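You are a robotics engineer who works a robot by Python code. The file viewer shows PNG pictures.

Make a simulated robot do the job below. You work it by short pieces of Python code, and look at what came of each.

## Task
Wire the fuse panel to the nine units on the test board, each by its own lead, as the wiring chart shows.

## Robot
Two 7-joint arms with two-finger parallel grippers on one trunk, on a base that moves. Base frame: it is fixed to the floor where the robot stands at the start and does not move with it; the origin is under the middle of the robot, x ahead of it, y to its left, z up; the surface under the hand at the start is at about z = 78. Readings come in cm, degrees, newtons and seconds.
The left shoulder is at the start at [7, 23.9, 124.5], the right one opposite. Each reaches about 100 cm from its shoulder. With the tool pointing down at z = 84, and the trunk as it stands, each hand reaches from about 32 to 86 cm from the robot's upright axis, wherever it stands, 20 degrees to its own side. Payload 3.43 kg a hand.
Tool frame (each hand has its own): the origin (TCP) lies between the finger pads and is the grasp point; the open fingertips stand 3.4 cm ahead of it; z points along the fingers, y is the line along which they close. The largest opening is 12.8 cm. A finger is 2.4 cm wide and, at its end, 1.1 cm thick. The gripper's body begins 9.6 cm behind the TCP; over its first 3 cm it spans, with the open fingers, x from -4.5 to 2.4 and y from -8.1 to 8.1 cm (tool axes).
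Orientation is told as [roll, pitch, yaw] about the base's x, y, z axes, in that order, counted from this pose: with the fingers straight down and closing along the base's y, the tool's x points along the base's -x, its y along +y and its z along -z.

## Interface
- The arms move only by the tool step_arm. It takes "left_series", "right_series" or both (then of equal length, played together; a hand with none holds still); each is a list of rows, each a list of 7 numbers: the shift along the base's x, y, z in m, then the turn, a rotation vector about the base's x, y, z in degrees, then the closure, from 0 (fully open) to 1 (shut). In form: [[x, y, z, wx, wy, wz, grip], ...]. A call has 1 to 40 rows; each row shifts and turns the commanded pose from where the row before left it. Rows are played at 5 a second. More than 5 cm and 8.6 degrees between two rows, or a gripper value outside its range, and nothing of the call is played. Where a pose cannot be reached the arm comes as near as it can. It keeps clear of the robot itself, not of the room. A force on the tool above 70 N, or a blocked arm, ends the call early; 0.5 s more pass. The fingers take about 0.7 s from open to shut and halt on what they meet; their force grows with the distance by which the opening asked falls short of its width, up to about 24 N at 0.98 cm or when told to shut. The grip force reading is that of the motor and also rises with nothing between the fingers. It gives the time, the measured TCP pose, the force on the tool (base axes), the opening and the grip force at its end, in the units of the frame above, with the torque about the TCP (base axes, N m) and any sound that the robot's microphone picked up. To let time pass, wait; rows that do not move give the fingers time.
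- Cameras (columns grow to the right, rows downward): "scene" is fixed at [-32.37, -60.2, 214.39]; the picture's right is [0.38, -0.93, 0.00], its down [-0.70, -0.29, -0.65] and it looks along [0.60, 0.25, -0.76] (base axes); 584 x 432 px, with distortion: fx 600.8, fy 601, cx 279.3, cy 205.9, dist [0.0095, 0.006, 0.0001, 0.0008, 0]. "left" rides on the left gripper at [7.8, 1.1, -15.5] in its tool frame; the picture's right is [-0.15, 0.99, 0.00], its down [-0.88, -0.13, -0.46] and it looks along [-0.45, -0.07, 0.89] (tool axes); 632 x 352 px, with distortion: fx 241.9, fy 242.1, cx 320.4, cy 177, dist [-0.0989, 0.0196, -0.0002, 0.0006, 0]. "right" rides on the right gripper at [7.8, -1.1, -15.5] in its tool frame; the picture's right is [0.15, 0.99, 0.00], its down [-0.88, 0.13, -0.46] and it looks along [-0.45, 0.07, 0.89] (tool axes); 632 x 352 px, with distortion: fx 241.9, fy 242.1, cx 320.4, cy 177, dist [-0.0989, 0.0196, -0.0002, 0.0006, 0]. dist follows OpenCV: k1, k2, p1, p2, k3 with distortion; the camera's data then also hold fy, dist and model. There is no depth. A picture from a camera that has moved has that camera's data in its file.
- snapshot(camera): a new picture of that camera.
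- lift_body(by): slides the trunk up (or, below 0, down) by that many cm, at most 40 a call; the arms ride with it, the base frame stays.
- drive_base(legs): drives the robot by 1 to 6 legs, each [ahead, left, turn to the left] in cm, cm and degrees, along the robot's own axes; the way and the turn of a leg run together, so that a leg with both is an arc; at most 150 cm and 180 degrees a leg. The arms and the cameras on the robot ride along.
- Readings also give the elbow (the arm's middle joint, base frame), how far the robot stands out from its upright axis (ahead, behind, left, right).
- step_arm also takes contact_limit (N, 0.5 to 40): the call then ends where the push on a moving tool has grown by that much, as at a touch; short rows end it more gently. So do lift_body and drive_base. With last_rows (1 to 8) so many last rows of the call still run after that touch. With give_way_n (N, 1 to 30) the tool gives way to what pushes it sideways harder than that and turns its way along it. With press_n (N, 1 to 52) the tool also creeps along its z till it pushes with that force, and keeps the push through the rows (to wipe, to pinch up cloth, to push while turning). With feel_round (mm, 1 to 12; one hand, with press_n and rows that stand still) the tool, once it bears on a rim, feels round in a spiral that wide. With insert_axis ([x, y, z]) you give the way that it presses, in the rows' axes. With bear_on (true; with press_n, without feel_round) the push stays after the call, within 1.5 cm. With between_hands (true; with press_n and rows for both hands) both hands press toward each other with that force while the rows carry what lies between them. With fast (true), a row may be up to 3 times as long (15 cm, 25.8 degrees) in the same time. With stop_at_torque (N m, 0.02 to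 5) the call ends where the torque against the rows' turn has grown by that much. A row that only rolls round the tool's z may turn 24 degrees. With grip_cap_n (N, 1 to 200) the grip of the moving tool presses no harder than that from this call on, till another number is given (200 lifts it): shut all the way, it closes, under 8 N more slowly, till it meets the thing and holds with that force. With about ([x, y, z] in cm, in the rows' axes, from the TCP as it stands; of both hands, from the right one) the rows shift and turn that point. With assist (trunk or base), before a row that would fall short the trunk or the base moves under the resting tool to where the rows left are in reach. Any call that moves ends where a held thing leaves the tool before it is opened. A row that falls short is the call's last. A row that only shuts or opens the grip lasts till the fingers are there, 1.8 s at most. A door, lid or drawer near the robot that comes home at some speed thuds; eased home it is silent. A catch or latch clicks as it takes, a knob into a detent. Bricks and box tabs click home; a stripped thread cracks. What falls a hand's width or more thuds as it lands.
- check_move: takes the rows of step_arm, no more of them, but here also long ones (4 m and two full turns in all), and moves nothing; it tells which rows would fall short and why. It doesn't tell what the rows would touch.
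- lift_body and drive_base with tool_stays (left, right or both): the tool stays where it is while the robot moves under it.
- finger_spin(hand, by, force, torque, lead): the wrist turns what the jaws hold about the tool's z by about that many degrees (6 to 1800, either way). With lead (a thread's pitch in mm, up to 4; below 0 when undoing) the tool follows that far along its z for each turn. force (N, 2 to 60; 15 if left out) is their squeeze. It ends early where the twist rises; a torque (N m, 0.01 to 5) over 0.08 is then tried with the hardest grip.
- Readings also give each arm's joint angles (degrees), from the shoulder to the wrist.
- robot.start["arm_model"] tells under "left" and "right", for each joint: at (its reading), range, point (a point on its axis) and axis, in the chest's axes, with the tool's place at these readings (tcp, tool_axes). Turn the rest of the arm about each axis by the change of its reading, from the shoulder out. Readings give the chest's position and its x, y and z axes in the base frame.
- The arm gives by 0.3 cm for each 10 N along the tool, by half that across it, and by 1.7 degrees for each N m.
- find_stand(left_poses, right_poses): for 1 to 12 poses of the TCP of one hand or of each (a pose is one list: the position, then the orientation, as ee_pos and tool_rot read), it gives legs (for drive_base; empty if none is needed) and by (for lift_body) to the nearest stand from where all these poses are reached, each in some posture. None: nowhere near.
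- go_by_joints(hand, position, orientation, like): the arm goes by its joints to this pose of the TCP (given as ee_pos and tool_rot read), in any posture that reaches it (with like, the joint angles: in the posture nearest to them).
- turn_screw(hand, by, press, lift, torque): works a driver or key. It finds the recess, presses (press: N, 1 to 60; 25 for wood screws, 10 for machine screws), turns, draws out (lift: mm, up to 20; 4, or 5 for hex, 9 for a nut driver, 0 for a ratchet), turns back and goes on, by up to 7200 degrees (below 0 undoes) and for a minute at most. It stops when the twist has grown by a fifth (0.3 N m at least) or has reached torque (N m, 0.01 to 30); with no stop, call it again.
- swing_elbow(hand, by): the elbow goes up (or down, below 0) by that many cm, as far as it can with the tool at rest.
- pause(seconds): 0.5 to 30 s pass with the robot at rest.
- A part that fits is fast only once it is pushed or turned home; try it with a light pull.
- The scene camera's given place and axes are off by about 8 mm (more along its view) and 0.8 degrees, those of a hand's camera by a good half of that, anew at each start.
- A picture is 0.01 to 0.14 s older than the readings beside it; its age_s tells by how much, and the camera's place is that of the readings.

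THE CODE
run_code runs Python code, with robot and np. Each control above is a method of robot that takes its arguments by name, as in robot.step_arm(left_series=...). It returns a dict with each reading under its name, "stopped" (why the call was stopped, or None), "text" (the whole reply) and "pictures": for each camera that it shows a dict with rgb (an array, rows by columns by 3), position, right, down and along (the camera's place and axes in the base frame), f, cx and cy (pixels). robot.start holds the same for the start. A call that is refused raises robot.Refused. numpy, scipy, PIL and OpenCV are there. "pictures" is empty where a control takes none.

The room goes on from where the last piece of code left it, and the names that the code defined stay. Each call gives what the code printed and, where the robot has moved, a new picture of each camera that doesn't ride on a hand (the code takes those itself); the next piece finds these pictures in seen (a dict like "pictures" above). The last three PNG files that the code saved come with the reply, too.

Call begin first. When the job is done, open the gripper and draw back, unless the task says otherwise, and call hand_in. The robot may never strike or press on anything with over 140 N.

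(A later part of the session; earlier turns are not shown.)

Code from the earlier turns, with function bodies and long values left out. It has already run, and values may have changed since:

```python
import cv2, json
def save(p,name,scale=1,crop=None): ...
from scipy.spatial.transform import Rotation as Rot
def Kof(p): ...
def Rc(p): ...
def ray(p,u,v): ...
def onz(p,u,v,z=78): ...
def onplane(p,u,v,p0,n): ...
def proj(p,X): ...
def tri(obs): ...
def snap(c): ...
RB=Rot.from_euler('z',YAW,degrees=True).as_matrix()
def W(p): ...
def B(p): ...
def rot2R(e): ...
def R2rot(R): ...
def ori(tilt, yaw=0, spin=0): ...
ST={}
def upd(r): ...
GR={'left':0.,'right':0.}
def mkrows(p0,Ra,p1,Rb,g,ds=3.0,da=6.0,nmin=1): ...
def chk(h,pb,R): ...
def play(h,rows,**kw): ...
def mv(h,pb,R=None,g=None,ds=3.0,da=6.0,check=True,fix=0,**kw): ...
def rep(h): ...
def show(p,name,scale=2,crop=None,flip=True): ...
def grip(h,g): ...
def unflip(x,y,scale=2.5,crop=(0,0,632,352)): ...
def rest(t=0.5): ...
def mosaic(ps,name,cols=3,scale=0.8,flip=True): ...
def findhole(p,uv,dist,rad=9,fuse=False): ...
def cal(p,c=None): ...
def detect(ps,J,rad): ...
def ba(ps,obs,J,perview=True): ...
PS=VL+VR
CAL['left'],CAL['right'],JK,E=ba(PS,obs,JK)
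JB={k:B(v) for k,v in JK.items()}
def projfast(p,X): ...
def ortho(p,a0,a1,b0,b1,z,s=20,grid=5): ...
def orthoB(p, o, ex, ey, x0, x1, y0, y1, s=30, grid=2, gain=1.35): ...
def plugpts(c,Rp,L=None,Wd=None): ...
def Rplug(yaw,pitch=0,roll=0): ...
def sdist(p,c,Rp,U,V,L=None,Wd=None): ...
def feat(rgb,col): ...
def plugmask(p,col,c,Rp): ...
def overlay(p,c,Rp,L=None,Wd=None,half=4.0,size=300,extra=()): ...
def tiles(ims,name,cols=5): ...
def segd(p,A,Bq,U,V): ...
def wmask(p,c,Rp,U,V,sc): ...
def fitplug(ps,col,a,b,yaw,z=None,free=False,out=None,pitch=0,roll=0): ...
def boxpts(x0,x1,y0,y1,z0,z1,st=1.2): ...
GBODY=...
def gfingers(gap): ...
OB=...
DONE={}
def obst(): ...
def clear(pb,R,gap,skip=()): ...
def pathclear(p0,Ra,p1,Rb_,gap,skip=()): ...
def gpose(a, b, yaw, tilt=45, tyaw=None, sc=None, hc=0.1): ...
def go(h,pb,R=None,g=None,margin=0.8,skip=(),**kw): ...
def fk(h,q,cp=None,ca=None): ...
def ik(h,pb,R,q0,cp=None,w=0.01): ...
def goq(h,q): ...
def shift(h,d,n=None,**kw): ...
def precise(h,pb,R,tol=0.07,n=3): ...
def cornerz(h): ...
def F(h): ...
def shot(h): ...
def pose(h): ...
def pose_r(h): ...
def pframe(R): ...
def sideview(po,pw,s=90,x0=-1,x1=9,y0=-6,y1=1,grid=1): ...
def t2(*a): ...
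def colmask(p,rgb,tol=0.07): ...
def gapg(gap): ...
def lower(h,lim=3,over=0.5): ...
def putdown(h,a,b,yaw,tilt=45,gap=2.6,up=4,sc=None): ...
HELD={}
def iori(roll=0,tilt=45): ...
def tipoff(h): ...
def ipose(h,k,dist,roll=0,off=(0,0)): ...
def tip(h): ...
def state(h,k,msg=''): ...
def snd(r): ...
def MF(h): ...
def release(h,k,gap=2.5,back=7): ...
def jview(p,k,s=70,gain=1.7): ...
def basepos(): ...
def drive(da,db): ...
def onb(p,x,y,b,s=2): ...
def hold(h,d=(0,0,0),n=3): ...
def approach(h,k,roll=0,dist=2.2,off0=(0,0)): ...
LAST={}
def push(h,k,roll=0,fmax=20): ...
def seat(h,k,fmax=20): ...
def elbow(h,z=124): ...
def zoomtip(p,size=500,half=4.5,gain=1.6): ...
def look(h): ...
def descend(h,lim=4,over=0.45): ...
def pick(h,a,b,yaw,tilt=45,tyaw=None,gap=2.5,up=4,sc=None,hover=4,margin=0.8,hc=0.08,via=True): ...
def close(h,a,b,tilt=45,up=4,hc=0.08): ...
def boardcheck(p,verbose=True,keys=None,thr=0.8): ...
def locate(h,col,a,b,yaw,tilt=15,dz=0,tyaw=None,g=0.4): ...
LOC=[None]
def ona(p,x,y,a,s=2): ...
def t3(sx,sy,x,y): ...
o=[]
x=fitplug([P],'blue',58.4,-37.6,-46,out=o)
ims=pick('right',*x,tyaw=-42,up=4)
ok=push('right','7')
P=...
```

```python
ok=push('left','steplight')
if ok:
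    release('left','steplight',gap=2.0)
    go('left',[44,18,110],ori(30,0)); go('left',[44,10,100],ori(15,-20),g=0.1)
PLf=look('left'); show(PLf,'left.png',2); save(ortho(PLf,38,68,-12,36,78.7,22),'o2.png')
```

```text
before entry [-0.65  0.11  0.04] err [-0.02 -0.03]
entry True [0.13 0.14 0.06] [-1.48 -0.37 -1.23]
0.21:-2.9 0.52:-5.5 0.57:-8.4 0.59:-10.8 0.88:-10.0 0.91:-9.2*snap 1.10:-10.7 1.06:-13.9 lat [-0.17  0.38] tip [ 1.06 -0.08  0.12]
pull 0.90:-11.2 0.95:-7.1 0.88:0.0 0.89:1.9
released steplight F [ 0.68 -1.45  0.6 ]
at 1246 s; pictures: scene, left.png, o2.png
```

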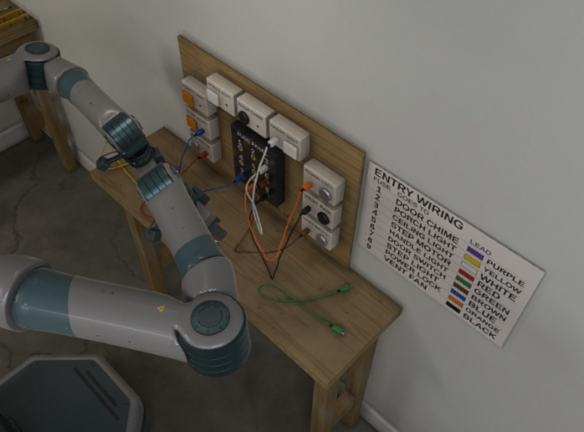

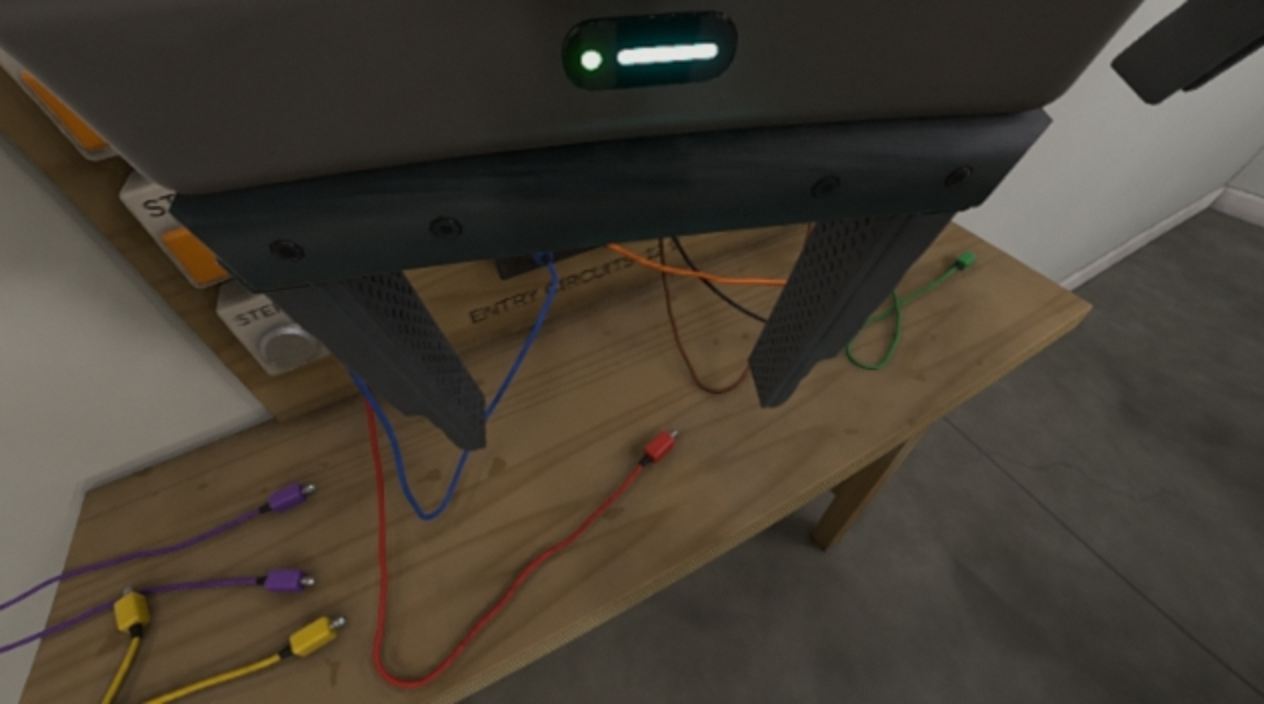

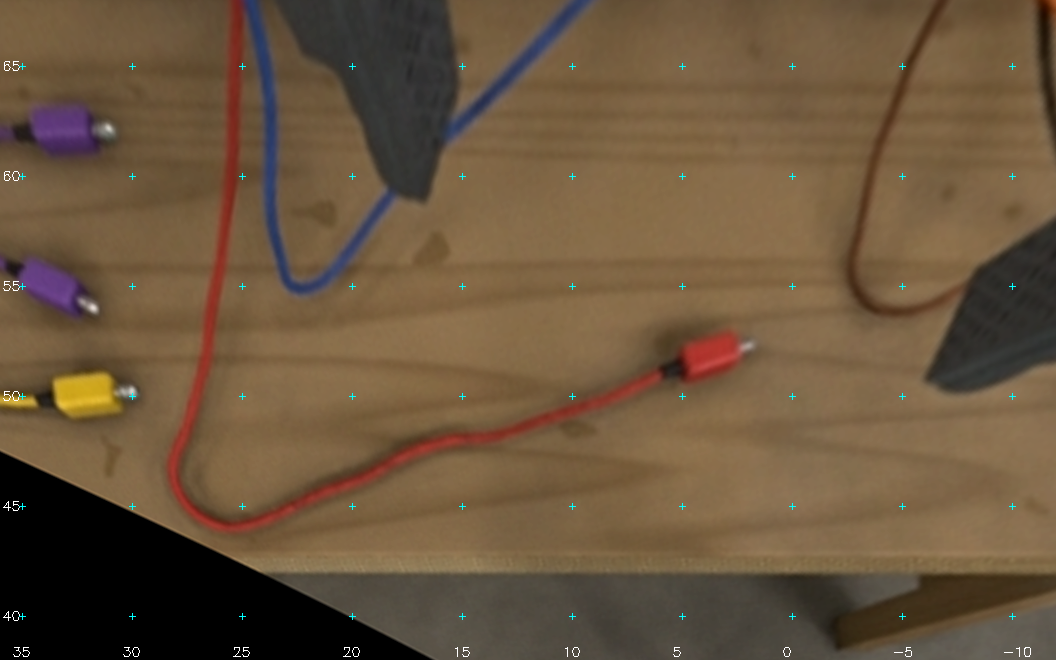

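```python
go('right',[40,-26,110],ori(25,0))
xl=fitplug([PLf],'red',51.7,3.7,-72)
x,P=locate('left','red',*xl,tilt=20,tyaw=-45,dz=1); print(xl)
go('left',[50,7,88],ori(45,-62),g=gapg(2.5))
ims=pick('left',*x,tyaw=-63,up=4); tiles(ims+LOC,'o1.png')
go('left',[49,6,96],ori(45,-20),ds=1.2,da=4)
go('left',[55,6.5,100],ori(45,0),ds=1.2,da=4); elbow('left',124)
off,P=approach('left','4'); show(P,'left.png',2); rep('left')
```

```text
located [ 51.65   3.59 -72.75]
[ 51.74   3.84 -71.48]
touch True 78.07 xy err [ 0.04 -0.02]
gap 1.3 plug centre in hand [ 2.42 -0.04 -2.52] corner 78.02
gap after lift 1.3 F [ 0.    0.54 -0.3 ]
jack offsets 5(0.00,-0.09)
offset [ 0.   -0.09] tip [-2.17 -0.   -0.09]
left pos [60.54  6.5  98.45] z [ 0.71 -0.01 -0.71] y [ 0.01  1.   -0.  ] F [0.78 0.2  0.3 ] gap 1.3 gf 24.5 J [80.6, 2.4, -101.0, 86.4, 34.8, -78.3, 95.5] elb [ 37.6   39.22 122.83]
at 1270 s; pictures: scene, o1.png, left.png
```

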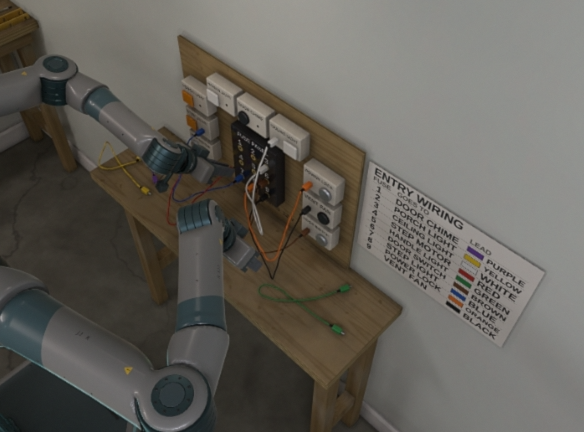

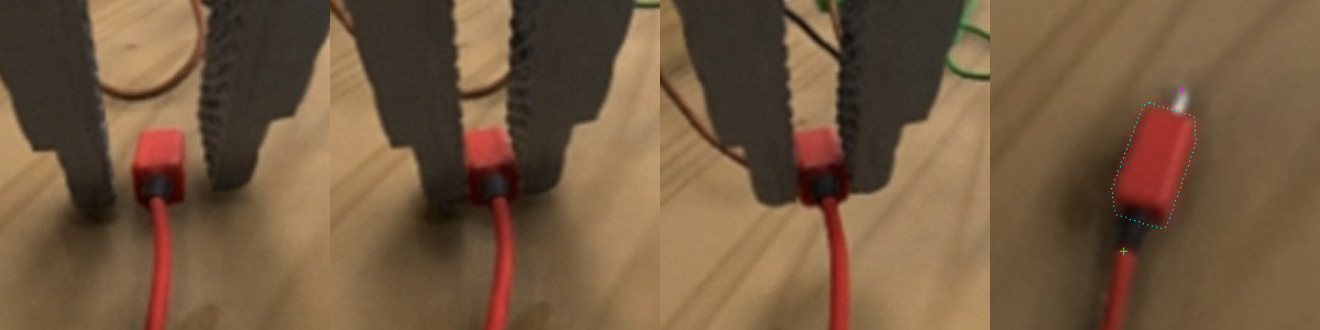

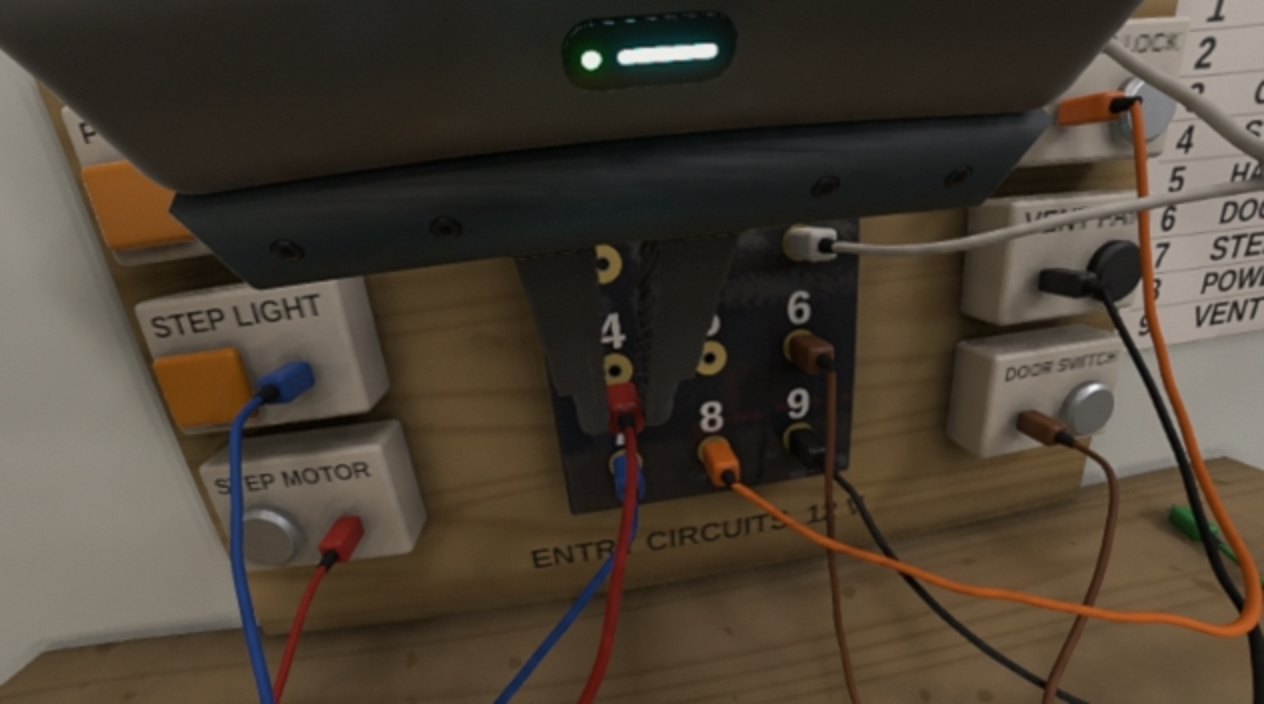

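```python
HELD['left']=np.array([2.45,0,-2.6])
ok=push('left','4')
if ok:
    release('left','4',gap=2.2)
    go('left',[46,8,110],ori(32,0)); go('left',[38,20,110],ori(20,0),g=0.1)
    PLf=look('left'); show(PLf,'left.png',1.6)
    go('right',[38,-16,110],ori(22,0))
    drive(0,-33)
    go('right',[52,-36,98],ori(12,0),g=0.1); elbow('right',128)
    P=look('right'); save(ortho(P,40,72,-50,-8,78.7,22),'o2.png')
```

```text
before entry [-0.71 -0.09 -0.08] err [0.07 0.1 ]
entry True [ 0.3  -0.06  0.01] [-0.52 -2.41 -2.34]
0.46:-3.1 0.52:-5.8 0.51:-8.3 0.71:-11.7 0.98:-9.7 1.14:-9.3*snap 1.14:-11.9 1.08:-15.4 lat [ 0.46 -0.32] tip [ 1.08 -0.1  -0.01]
pull 1.16:-11.1 1.09:-5.2 1.09:-1.5 1.09:-0.7 1.13:1.4
released 4 F [-0.41 -0.59 -0.6 ]
drive None (array([-11.11, -16.06]), 0.10000000000000142)
at 1304 s; pictures: scene, left.png, o2.png
```

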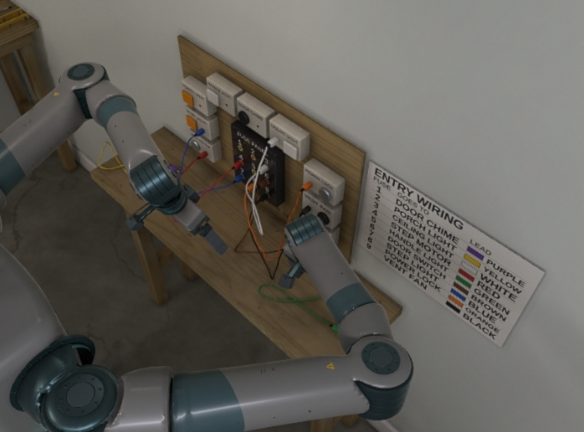

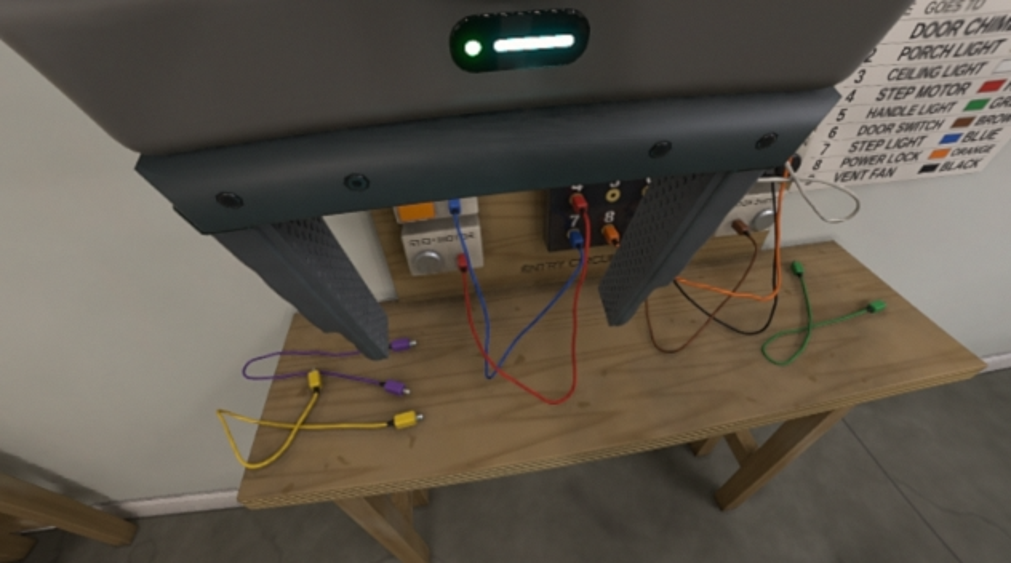

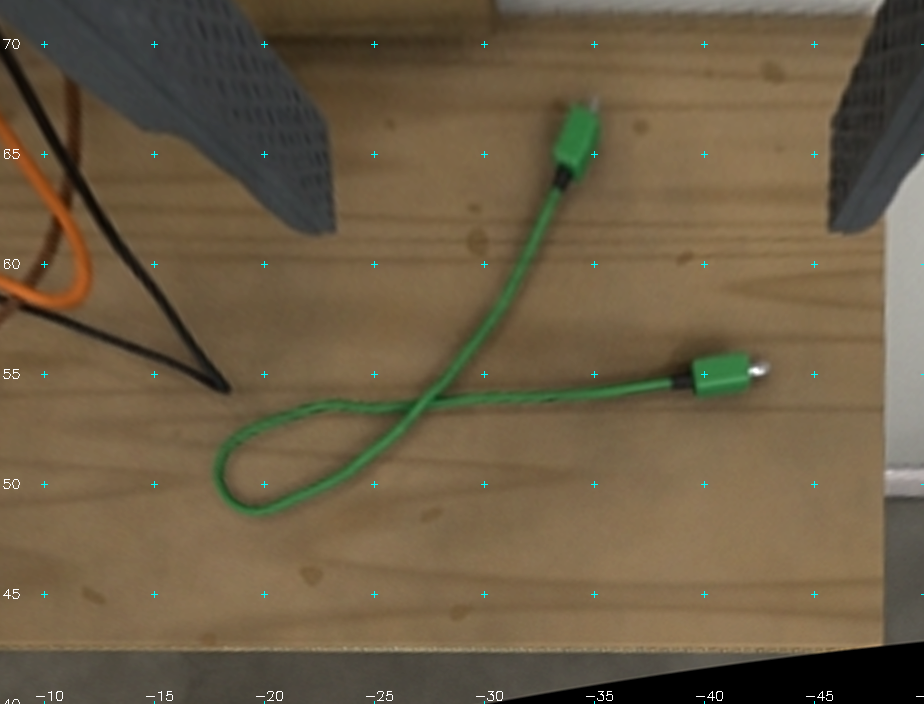

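```python
OB['loopsR']=(51.5,67,-19.5,1,78,112)
go('left',[38,6,110],ori(20,0))
g2=fitplug([P],'green',55,-40.8,-85); g1=fitplug([P],'green',65.6,-34.2,-22); print(g1,g2)
go('right',[60,-33,89],ori(45,-20),g=gapg(2.6))
ims=pick('right',*g1,gap=2.6,up=4,tyaw=-20)
go('right',[52,-31,90],ori(45,0),ds=1.2,da=4)
go('right',[45,-24,88],ori(45,10),ds=1.2,da=4)
go('right',[45,-13,86],ori(45,20),ds=1.2,da=4)
putdown('right',48.3,-11,20,sc=-0.9,up=4)
go('right',[43,-24,94],ori(35,0)); go('right',[50,-34,98],ori(10,0),g=0.1)
P=look('right'); save(ortho(P,38,68,-50,-4,78.7,22),'o2.png'); tiles(ims,'o1.png')
```

```text
[ 65.44 -34.21 -20.56] [ 54.94 -40.74 -81.49]
Traceback (most recent call last):
  File "code95", line 5, in <module>
    go('right',[60,-33,89],ori(45,-20),g=gapg(2.6))
    ~~^^^^^^^^^^^^^^^^^^^^^^^^^^^^^^^^^^^^^^^^^^^^^
  File "code18", line 43, in go
    if c[0]<margin: raise RuntimeError('clearance %s'%(c,))
                    ^^^^^^^^^^^^^^^^^^^^^^^^^^^^^^^^^^^^^^^
RuntimeError: clearance (0.2, 'fing:Rkn')
at 1306 s; pictures: scene
```

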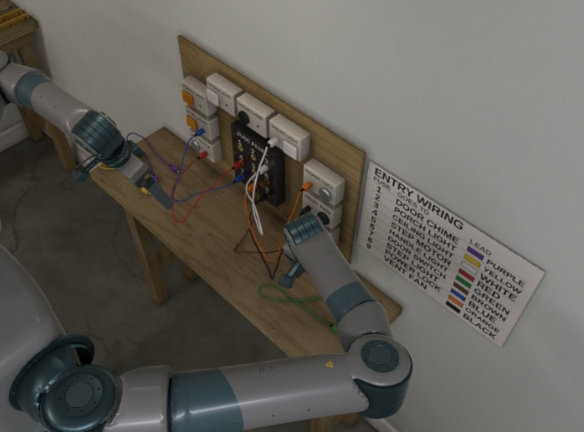

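```python
grip('right',gapg(2.6))
go('right',[59,-33.5,89],ori(45,-20))
ims=pick('right',*g1,gap=2.6,up=4,tyaw=-20)
go('right',[52,-31,90],ori(45,0),ds=1.2,da=4)
go('right',[44.5,-26,88],ori(45,10),ds=1.2,da=4)
go('right',[44.5,-13,86],ori(45,20),ds=1.2,da=4)
putdown('right',48.0,-11,20,sc=-0.9,up=4)
go('right',[43,-26,94],ori(35,0)); go('right',[48,-34,98],ori(10,0)); grip('right',0.1)
P=look('right'); save(ortho(P,38,68,-50,-4,78.7,22),'o2.png'); tiles(ims,'o1.png')
```

```text
touch True 78.12 xy err [-0.16  0.1 ]
gap 1.3 plug centre in hand [ 2.54 -0.07 -2.71] corner 78.18
gap after lift 1.3 F [-0.17 -0.39 -0.1 ]
touch True 78.04
at 1339 s; pictures: scene, o2.png, o1.png
```

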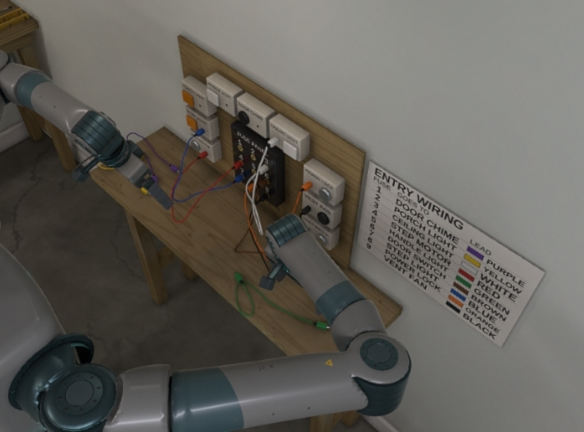

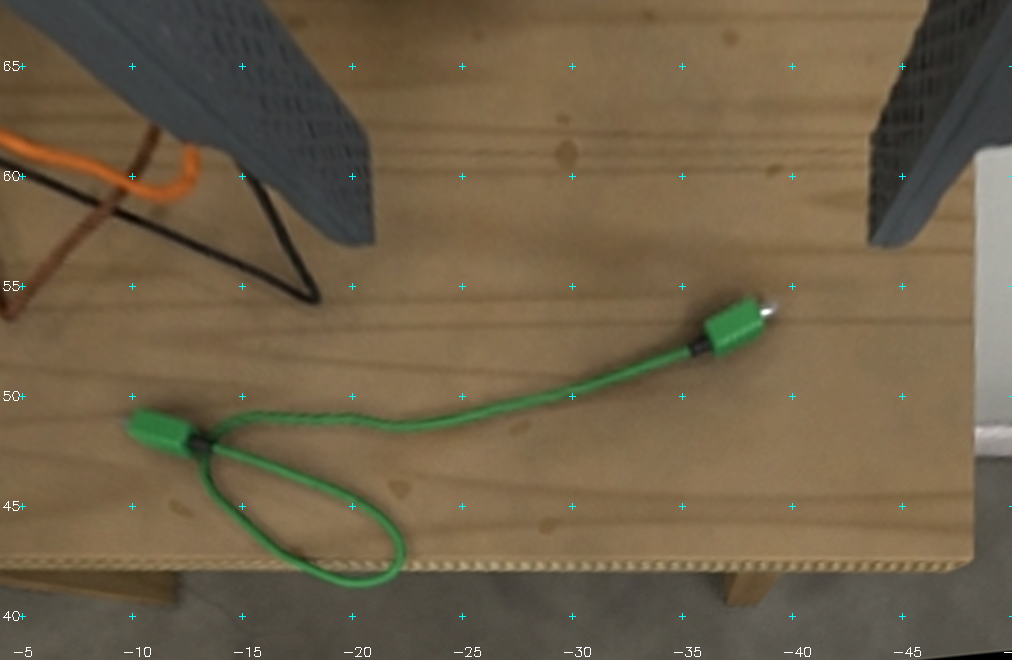

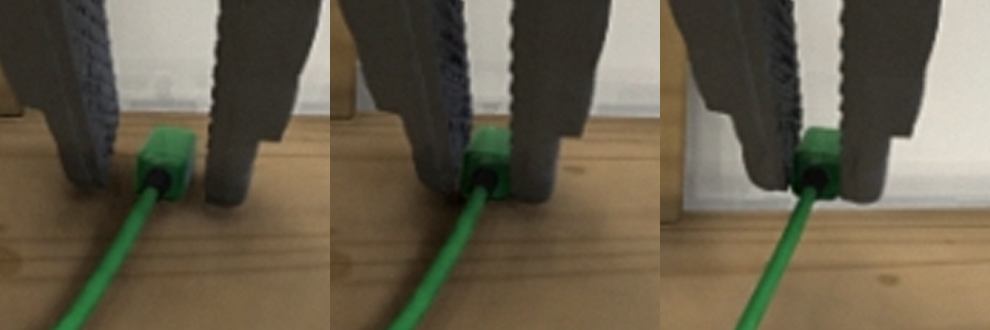

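```python
xl=fitplug([P],'green',48.5,-11.3,73); grip('right',0.6)
go('right',[43,-22,96],ori(15,30)); go('right',[44.5,-12,91],ori(15,45)); P=look('right'); o=[]; x=fitplug([P],'green',*xl,out=o); print(xl,x)
grip('right',gapg(2.5)); go('right',[45,-14.5,88],ori(45,64))
ims=pick('right',*x,tyaw=64,up=3,margin=0,hover=3); tiles(ims+[cv2.resize(o[0],(330,330))],'o1.png')
go('right',[45,-12,90],ori(45,35),ds=1.2,da=4,margin=0)
go('right',[46,-4,98],ori(45,0),ds=1.2,da=4,margin=0); rep('right')
go('left',[36,18,104],ori(30,-50)); PLf=look('left'); show(PLf,'left.png',2)
```

```text
[ 48.2  -11.82  71.87] [ 48.15 -11.55  72.16]
touch True 78.15 xy err [-0.01 -0.09]
gap 1.31 plug centre in hand [ 2.48  0.06 -2.7 ] corner 78.16
gap after lift 1.31 F [0.28 0.11 0.1 ]
right pos [45.88 -4.84 97.33] z [ 0.73  0.06 -0.68] y [-0.05  1.    0.03] F [ -1.38 -26.23 -20.  ] gap 1.31 gf 24.5 J [52.1, 3.3, -79.7, 110.1, 5.7, -104.4, 81.0] elb [ 30.21 -38.93 104.5 ]
at 1365 s; pictures: scene, o1.png, left.png
```

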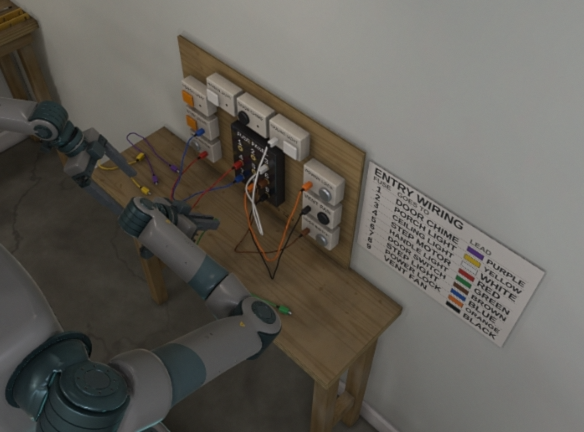

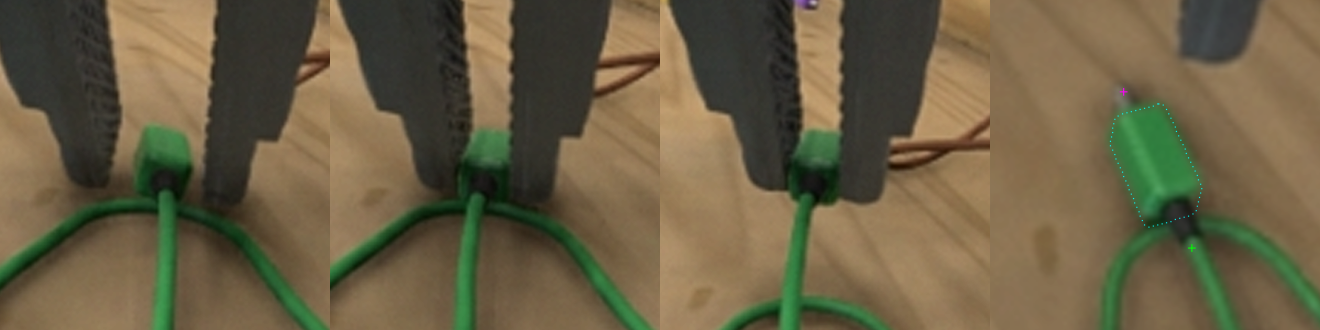

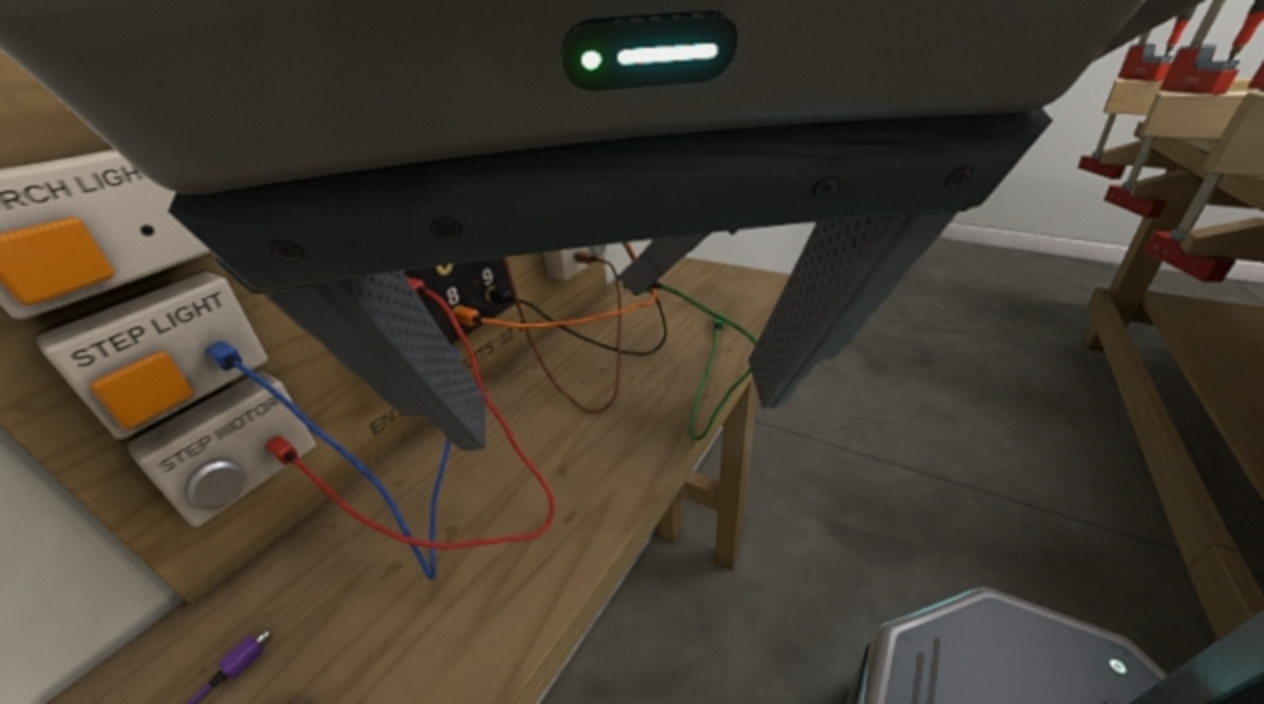

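```python
rest(); rep('right'); rep('left')
from scipy.spatial import cKDTree
def handpts(pb,R,gap): return np.vstack([GBODY,gfingers(gap)])@(RB.T@R).T+pb
def other(h): return 'left' if h=='right' else 'right'
def handclear(h,p0,Ra,p1,R,gap):
    o=other(h); po,Ro=pose(o); X=handpts(B(po),Ro,ST[o+'_finger_gap'])
    wr=B(po)-(RB.T@Ro)[:,2]*24; el=B(ST[o+'_elbow']); arm=np.linspace(wr,el,12)
    T=cKDTree(X); TA=cKDTree(arm); rv=Rot.from_matrix(R@Ra.T).as_rotvec(); n=int(max(2,np.linalg.norm(p1-p0)/1.5,np.degrees(np.linalg.norm(rv))/4)); m=1e9
    for t in np.linspace(0,1,n+1)[1:]:
        Y=handpts(p0+(p1-p0)*t,Rot.from_rotvec(rv*t).as_matrix()@Ra,gap); m=min(m,T.query(Y)[0].min(),TA.query(Y)[0].min()-6)
    return m
def go(h,pb,R=None,g=None,margin=0.8,skip=(),**kw):
    p0,Ra=pose(h); R=Ra if R is None else R; pb=np.array(pb,float)
    gap=max(ST[h+'_finger_gap'],12.8*(1-(GR[h] if g is None else g)))
    c=pathclear(B(p0),Ra,pb,R,gap,skip)
    if c[0]<margin: raise RuntimeError('clearance %s'%(c,))
    hc=handclear(h,B(p0),Ra,pb,R,gap)
    if hc<3: raise RuntimeError('too near the other hand %.1f'%hc)
    r=mv(h,pb,R,g,**kw)
    if np.linalg.norm(F(h))>5: raise RuntimeError('unexpected force %s'%F(h))
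    return r
a=handpts(np.array([38,6,110.]),ori(20,0),11.5); b=handpts(np.array([46,-4,98.]),ori(45,0),1.3); print('model distance at that moment',cKDTree(a).query(b)[0].min())
tiles([zoomtip(look('right'),330)],'o1.png')
```

```text
right pos [45.88 -3.97 98.08] z [ 0.71 -0.   -0.7 ] y [-0.  1. -0.] F [ 0.17 -0.15  0.1 ] gap 1.3 gf 24.1 J [52.9, 0.0, -78.4, 107.2, 7.6, -108.8, 80.9] elb [ 30.04 -36.69 105.16]
left pos [ 36.01  17.03 103.21] z [ 0.31 -0.38 -0.87] y [0.78 0.63 0.  ] F [-0.26  0.65 -0.4 ] gap 11.53 gf 0.1 J [77.7, 81.3, -89.0, 132.3, 80.5, -53.4, 0.5] elb [  4.6   49.93 128.84]
model distance at that moment 0.13584589714708173
at 1366 s; pictures: scene, o1.png
```

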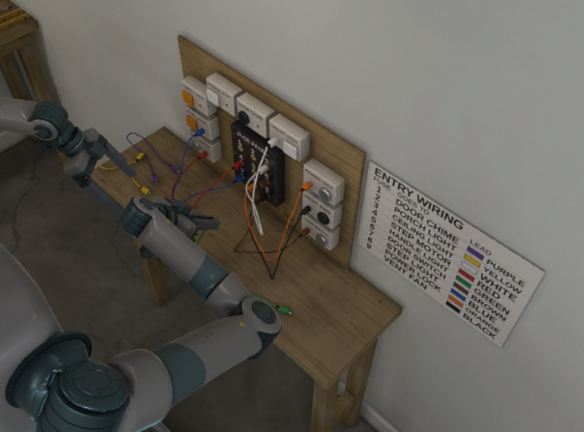

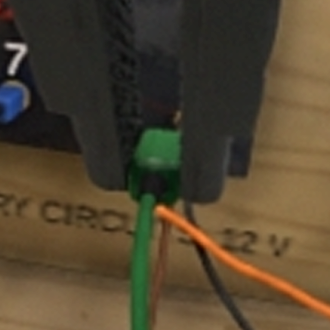

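```python
r=upd(robot.drive_base(legs=[[0,20,0]],tool_stays='right')); print(r['stopped'],basepos()); elbow('right',124); rep('right'); rep('left')
go('right',[49,1.5,100],ori(45,0),ds=1.2,skip=('loopsR',))
go('left',[42,24,106],ori(45,-70)); go('left',[46,18,104],ori(48,-80))
PO=look('left'); PW=look('right'); save(sideview(PO,PW,70),'o1.png'); show(PO,'left.png',1.6)
```

```text
None (array([-11.52,   3.78]), 0.3000000000000007)
right pos [45.86 -4.02 98.11] z [ 0.71 -0.   -0.7 ] y [-0.  1. -0.] F [ 0.57 -0.63 -0.4 ] gap 1.3 gf 23.6 J [82.0, 26.2, -110.8, 128.4, 25.6, -91.6, 111.4] elb [ 35.08 -35.8  124.07]
left pos [ 35.8   37.04 103.19] z [ 0.31 -0.38 -0.87] y [0.77 0.63 0.  ] F [ 0.5  -0.45 -0.4 ] gap 11.53 gf 0.2 J [77.5, 81.4, -89.1, 132.2, 80.4, -53.1, 0.3] elb [  4.64  69.83 128.83]
at 1378 s; pictures: scene, o1.png, left.png
```

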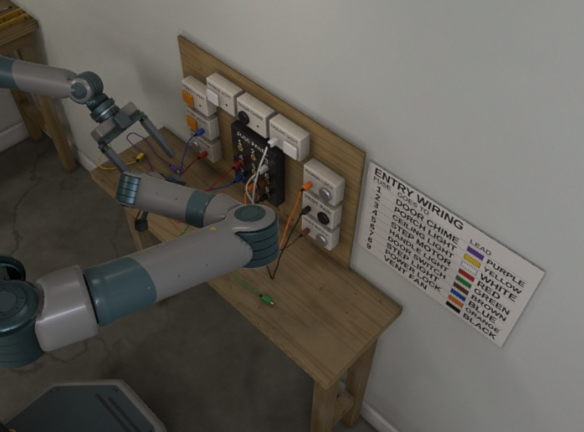

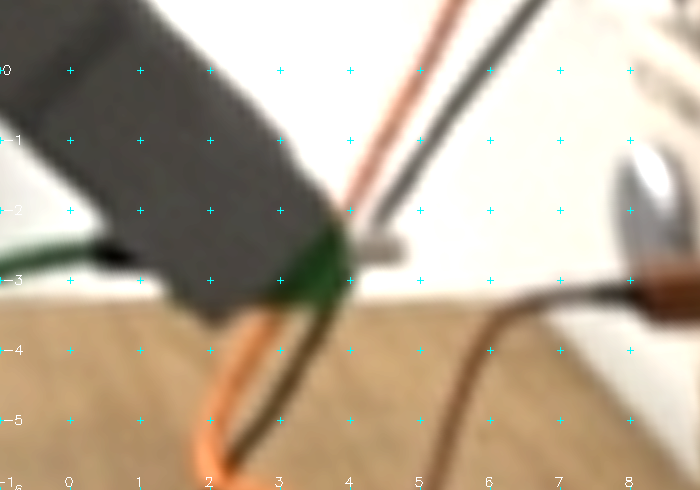

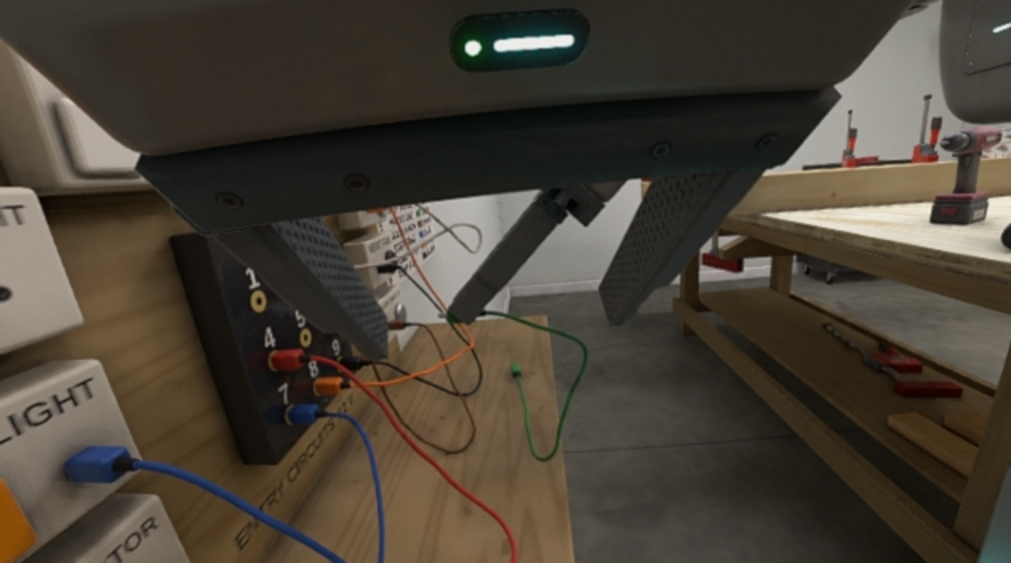

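```python
del OB['loopsR']
HELD['right']=np.array([2.5,0,-2.62])
go('left',[42,30,108],ori(35,-60))
go('right',[55,1.5,99],ori(45,0),ds=1.2)
off,P=approach('right','5'); show(P,'right.png',2); rep('right')
```

```text
jack offsets 
offset [0 0] tip [-2.11  0.16  0.11]
right pos [60.5   1.68 98.75] z [ 0.71 -0.01 -0.71] y [ 0.01  1.   -0.  ] F [ 0.07 -0.72 -0.1 ] gap 1.3 gf 24.0 J [83.9, 18.2, -105.6, 100.4, 33.6, -75.6, 98.1] elb [ 36.97 -29.95 124.94]
at 1384 s; pictures: scene, right.png
```

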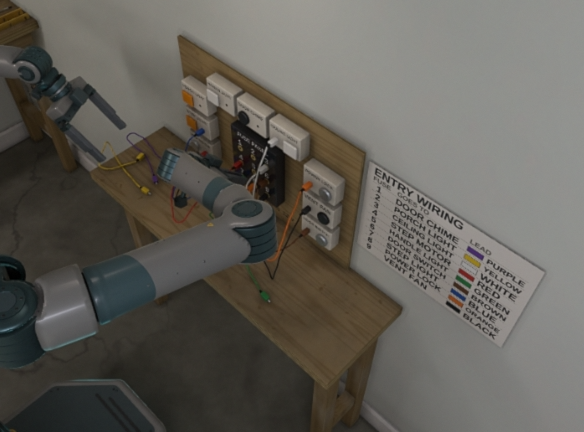

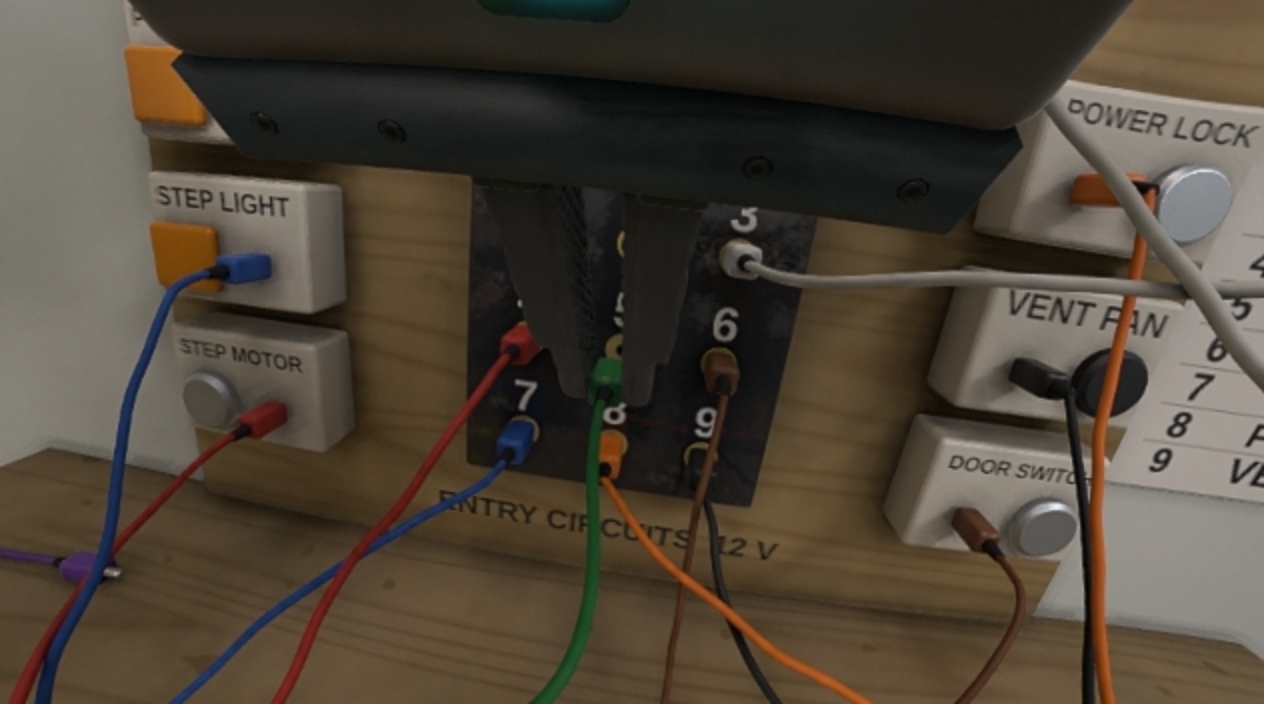

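```python
_bc=boardcheck
REF={}
def mkref():
    saved=dict(DONE); DONE.clear()
    for p in PS:
        q=cal(p); ds=_bc(q,False,thr=0.85)
        for k,d in ds.items():
            c=JB[k]+[0,d[0],d[1]]+([0,0,2.1] if k.isdigit() else [0,0,3.0]); w,hh=((0.8,0.95) if k.isdigit() else (1.8,0.8))
            g=orthoB(q,c,[0,1,0],[0,0,1],-w-.025,w+.025,-hh-.025,hh+.025,20,0,1)[...,0].astype(np.float32)
            REF.setdefault(k,[]).append((np.linalg.norm(JK[k]-q['position']),g))
    DONE.update(saved)
    for k in REF:
        gs=np.array([(g-g.mean())/(g.std()+1) for _,g in REF[k]]); m=np.median(gs,0); cc=np.array([np.corrcoef(g.ravel(),m.ravel())[0,1] for g in gs]); REF[k]=gs[cc>0.9].mean(0).astype(np.float32) if (cc>0.9).any() else None
mkref()
def boardcheck(p,verbose=True,keys=None):
    ds=_bc(p,False); s=20
    for k,T in REF.items():
        if k in ds or T is None: continue
        c=JB[k]+([0,0,2.1] if k.isdigit() else [0,0,3.0]); d=W(c)-p['position']
        if d@p['along']<5 or d@RB[:,0]/np.linalg.norm(d)<0.6: continue
        u,v=proj(p,W(c))
        if not(15<u<617 and 15<v<337): continue
        w,hh=T.shape[1]/40+0.6,T.shape[0]/40+0.6
        g=orthoB(p,c,[0,1,0],[0,0,1],-w,w+1e-6,-hh,hh+1e-6,s,0,1)[...,0].astype(np.float32)
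        res=cv2.matchTemplate(g,T,cv2.TM_CCOEFF_NORMED); i,j=np.unravel_index(res.argmax(),res.shape)
        if res[i,j]>0.85: ds[k]=np.array([(j-(res.shape[1]-1)/2)/s,-(i-(res.shape[0]-1)/2)/s])
    if verbose: print('offsets',' '.join('%s(%.2f,%.2f)'%(k,*d) for k,d in ds.items()))
    return ds
ds=boardcheck(P)
if ds:
    LAST['right']=(np.median(list(ds.values()),0),P)
    ok=push('right','5')
    if ok:
        release('right','5',gap=2.1)
        go('right',[46,2,108],ori(35,0)); go('right',[40,-12,108],ori(15,0)); grip('right',0.1)
        P=look('right'); show(P,'right.png',2)
```

```text
offsets 6(0.15,0.10) 7(0.15,0.15) steplight(0.10,0.15) motor(0.10,0.15) fan(0.20,0.10) switch(0.20,0.10)
before entry [-0.66 -0.02 -0.08] err [-0.03  0.13]
entry True [ 0.21 -0.22 -0.08] [ 0.52 -2.65 -2.11]
0.29:-2.7 0.37:-4.1 0.51:-6.6 0.71:-9.5 0.95:-9.6 0.94:-8.7 1.15:-8.6*snap 1.17:-12.6 lat [-2.14  0.2 ] tip [ 1.17 -0.17  0.02]
pull 1.12:-8.8 1.12:-4.2 1.10:-1.2 1.15:0.2 1.15:2.0
released 5 F [-0.08 -0.35  0.1 ]
at 1413 s; pictures: scene, right.png
```

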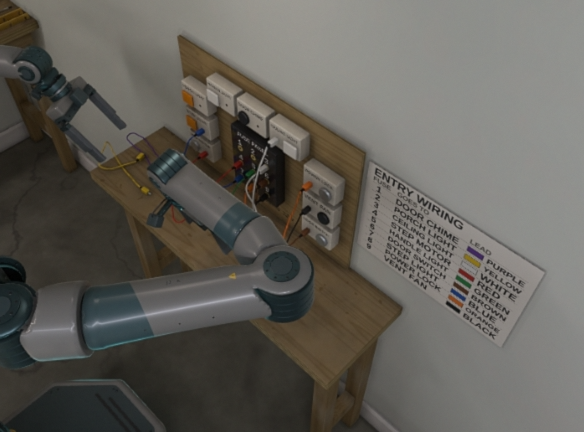

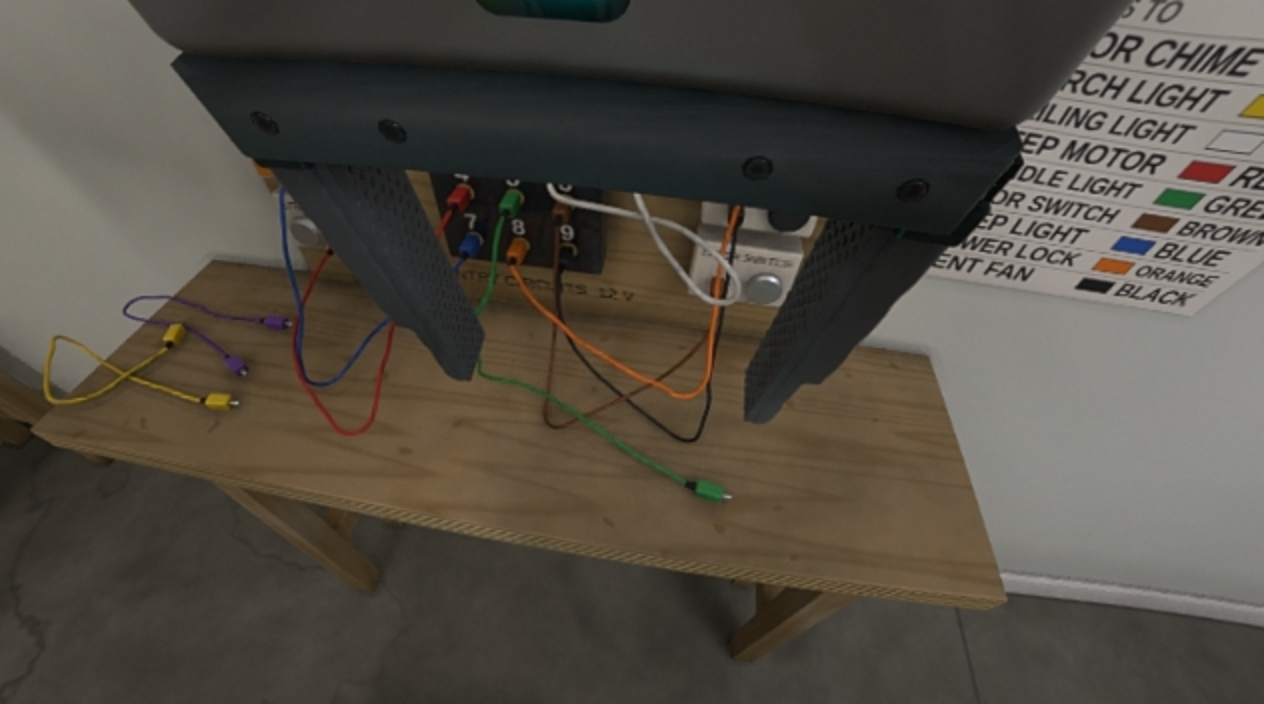

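```python
import inspect
print(DONE); print(OB); print(JB)
rep('left'); rep('right')
p=robot.snapshot(camera='scene')['pictures']['scene']
show(p,'sc.png',2)
```

```text
{'8': True, '9': True, 'switch': True, '6': True, 'fan': True, 'lock': True, '3': True, 'ceiling': True, 'motor': True, '7': True, 'steplight': True, '4': True, '5': True}
{'board': (71, 80, -32, 34, 70, 127), 'wall': (72.2, 90, -200, 200, 0, 300), 'panel': (67.35, 72, -7.6, 10.6, 86.3, 108.5), 'Lun': (67.4, 72, 18.3, 31.8, 85.5, 112.5), 'Run': (67.2, 72, -28.8, -15.3, 85.5, 112.5), 'Tun': (67.3, 72, -17.3, 20.3, 110.5, 119.5), 'Lkn': (65.6, 72, 25.3, 31, 86, 110), 'Rkn': (65.6, 72, -28, -22.8, 86, 110), 'Tkn1': (65.6, 72, 14, 19.5, 111, 117), 'Tkn2': (65.6, 72, 3, 7.5, 111, 117), 'Tkn3': (65.6, 72, -16.5, -11, 111, 117), 'table': (42.7, 72.2, -48, 51, 70, 78)}
{'1': array([ 67.39,   6.49, 101.51]), '3': array([ 67.34,  -3.51, 101.54]), '4': array([67.38,  6.47, 96.03]), '5': array([67.37,  1.47, 96.03]), '6': array([67.34, -3.53, 96.04]), '7': array([67.39,  6.46, 90.52]), '8': array([67.37,  1.46, 90.52]), '9': array([67.34, -3.54, 90.54]), 'porch': array([ 67.45,  22.1 , 107.01]), 'steplight': array([67.44, 22.08, 98.01]), 'motor': array([67.45, 22.08, 88.99]), 'chime': array([ 67.34,  -0.88, 114.06]), 'lock': array([ 67.24, -19.07, 107.09]), 'fan': array([ 67.23, -19.09,  98.1 ]), 'switch': array([ 67.24, -19.12,  89.1 ]), 'handle': array([ 67.41,  10.61, 114.03]), 'ceiling': array([ 67.3 ,  -7.57, 114.07]), '2': array([ 67.38,   1.48, 101.51])}
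left pos [ 42.1   30.05 108.06] z [ 0.29 -0.5  -0.82] y [ 0.87  0.5  -0.  ] F [-0.61  0.19 -0.2 ] gap 11.53 gf 0.0 J [85.1, 70.2, -88.9, 125.2, 90.1, -53.2, -6.5] elb [ 12.62  67.17 129.06]
right pos [ 40.02 -12.01 107.95] z [ 0.25 -0.   -0.97] y [ 0.  1. -0.] F [-0.23 -0.52 -0.2 ] gap 11.55 gf 0.1 J [92.5, 41.4, -92.1, 130.5, 76.5, -88.3, 89.8] elb [ 29.78 -45.56 131.86]
at 1413 s; pictures: sc.png
```

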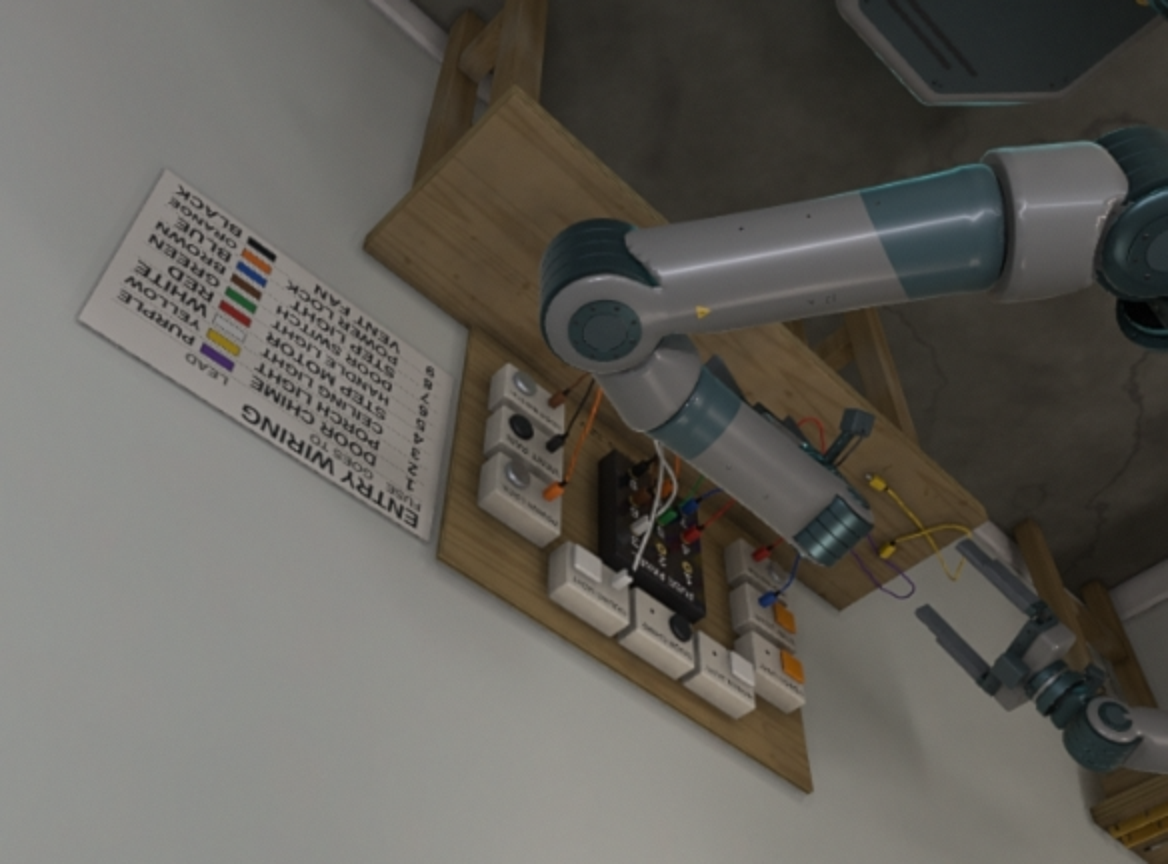

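```python
PL=look('left'); PR=look('right')
show(PL,'l.png',2); show(PR,'r.png',2)
save(ortho(PL,40,72,15,58,78.7,22),'o.png')
```

```text
at 1414 s; pictures: scene, l.png, r.png, o.png
```

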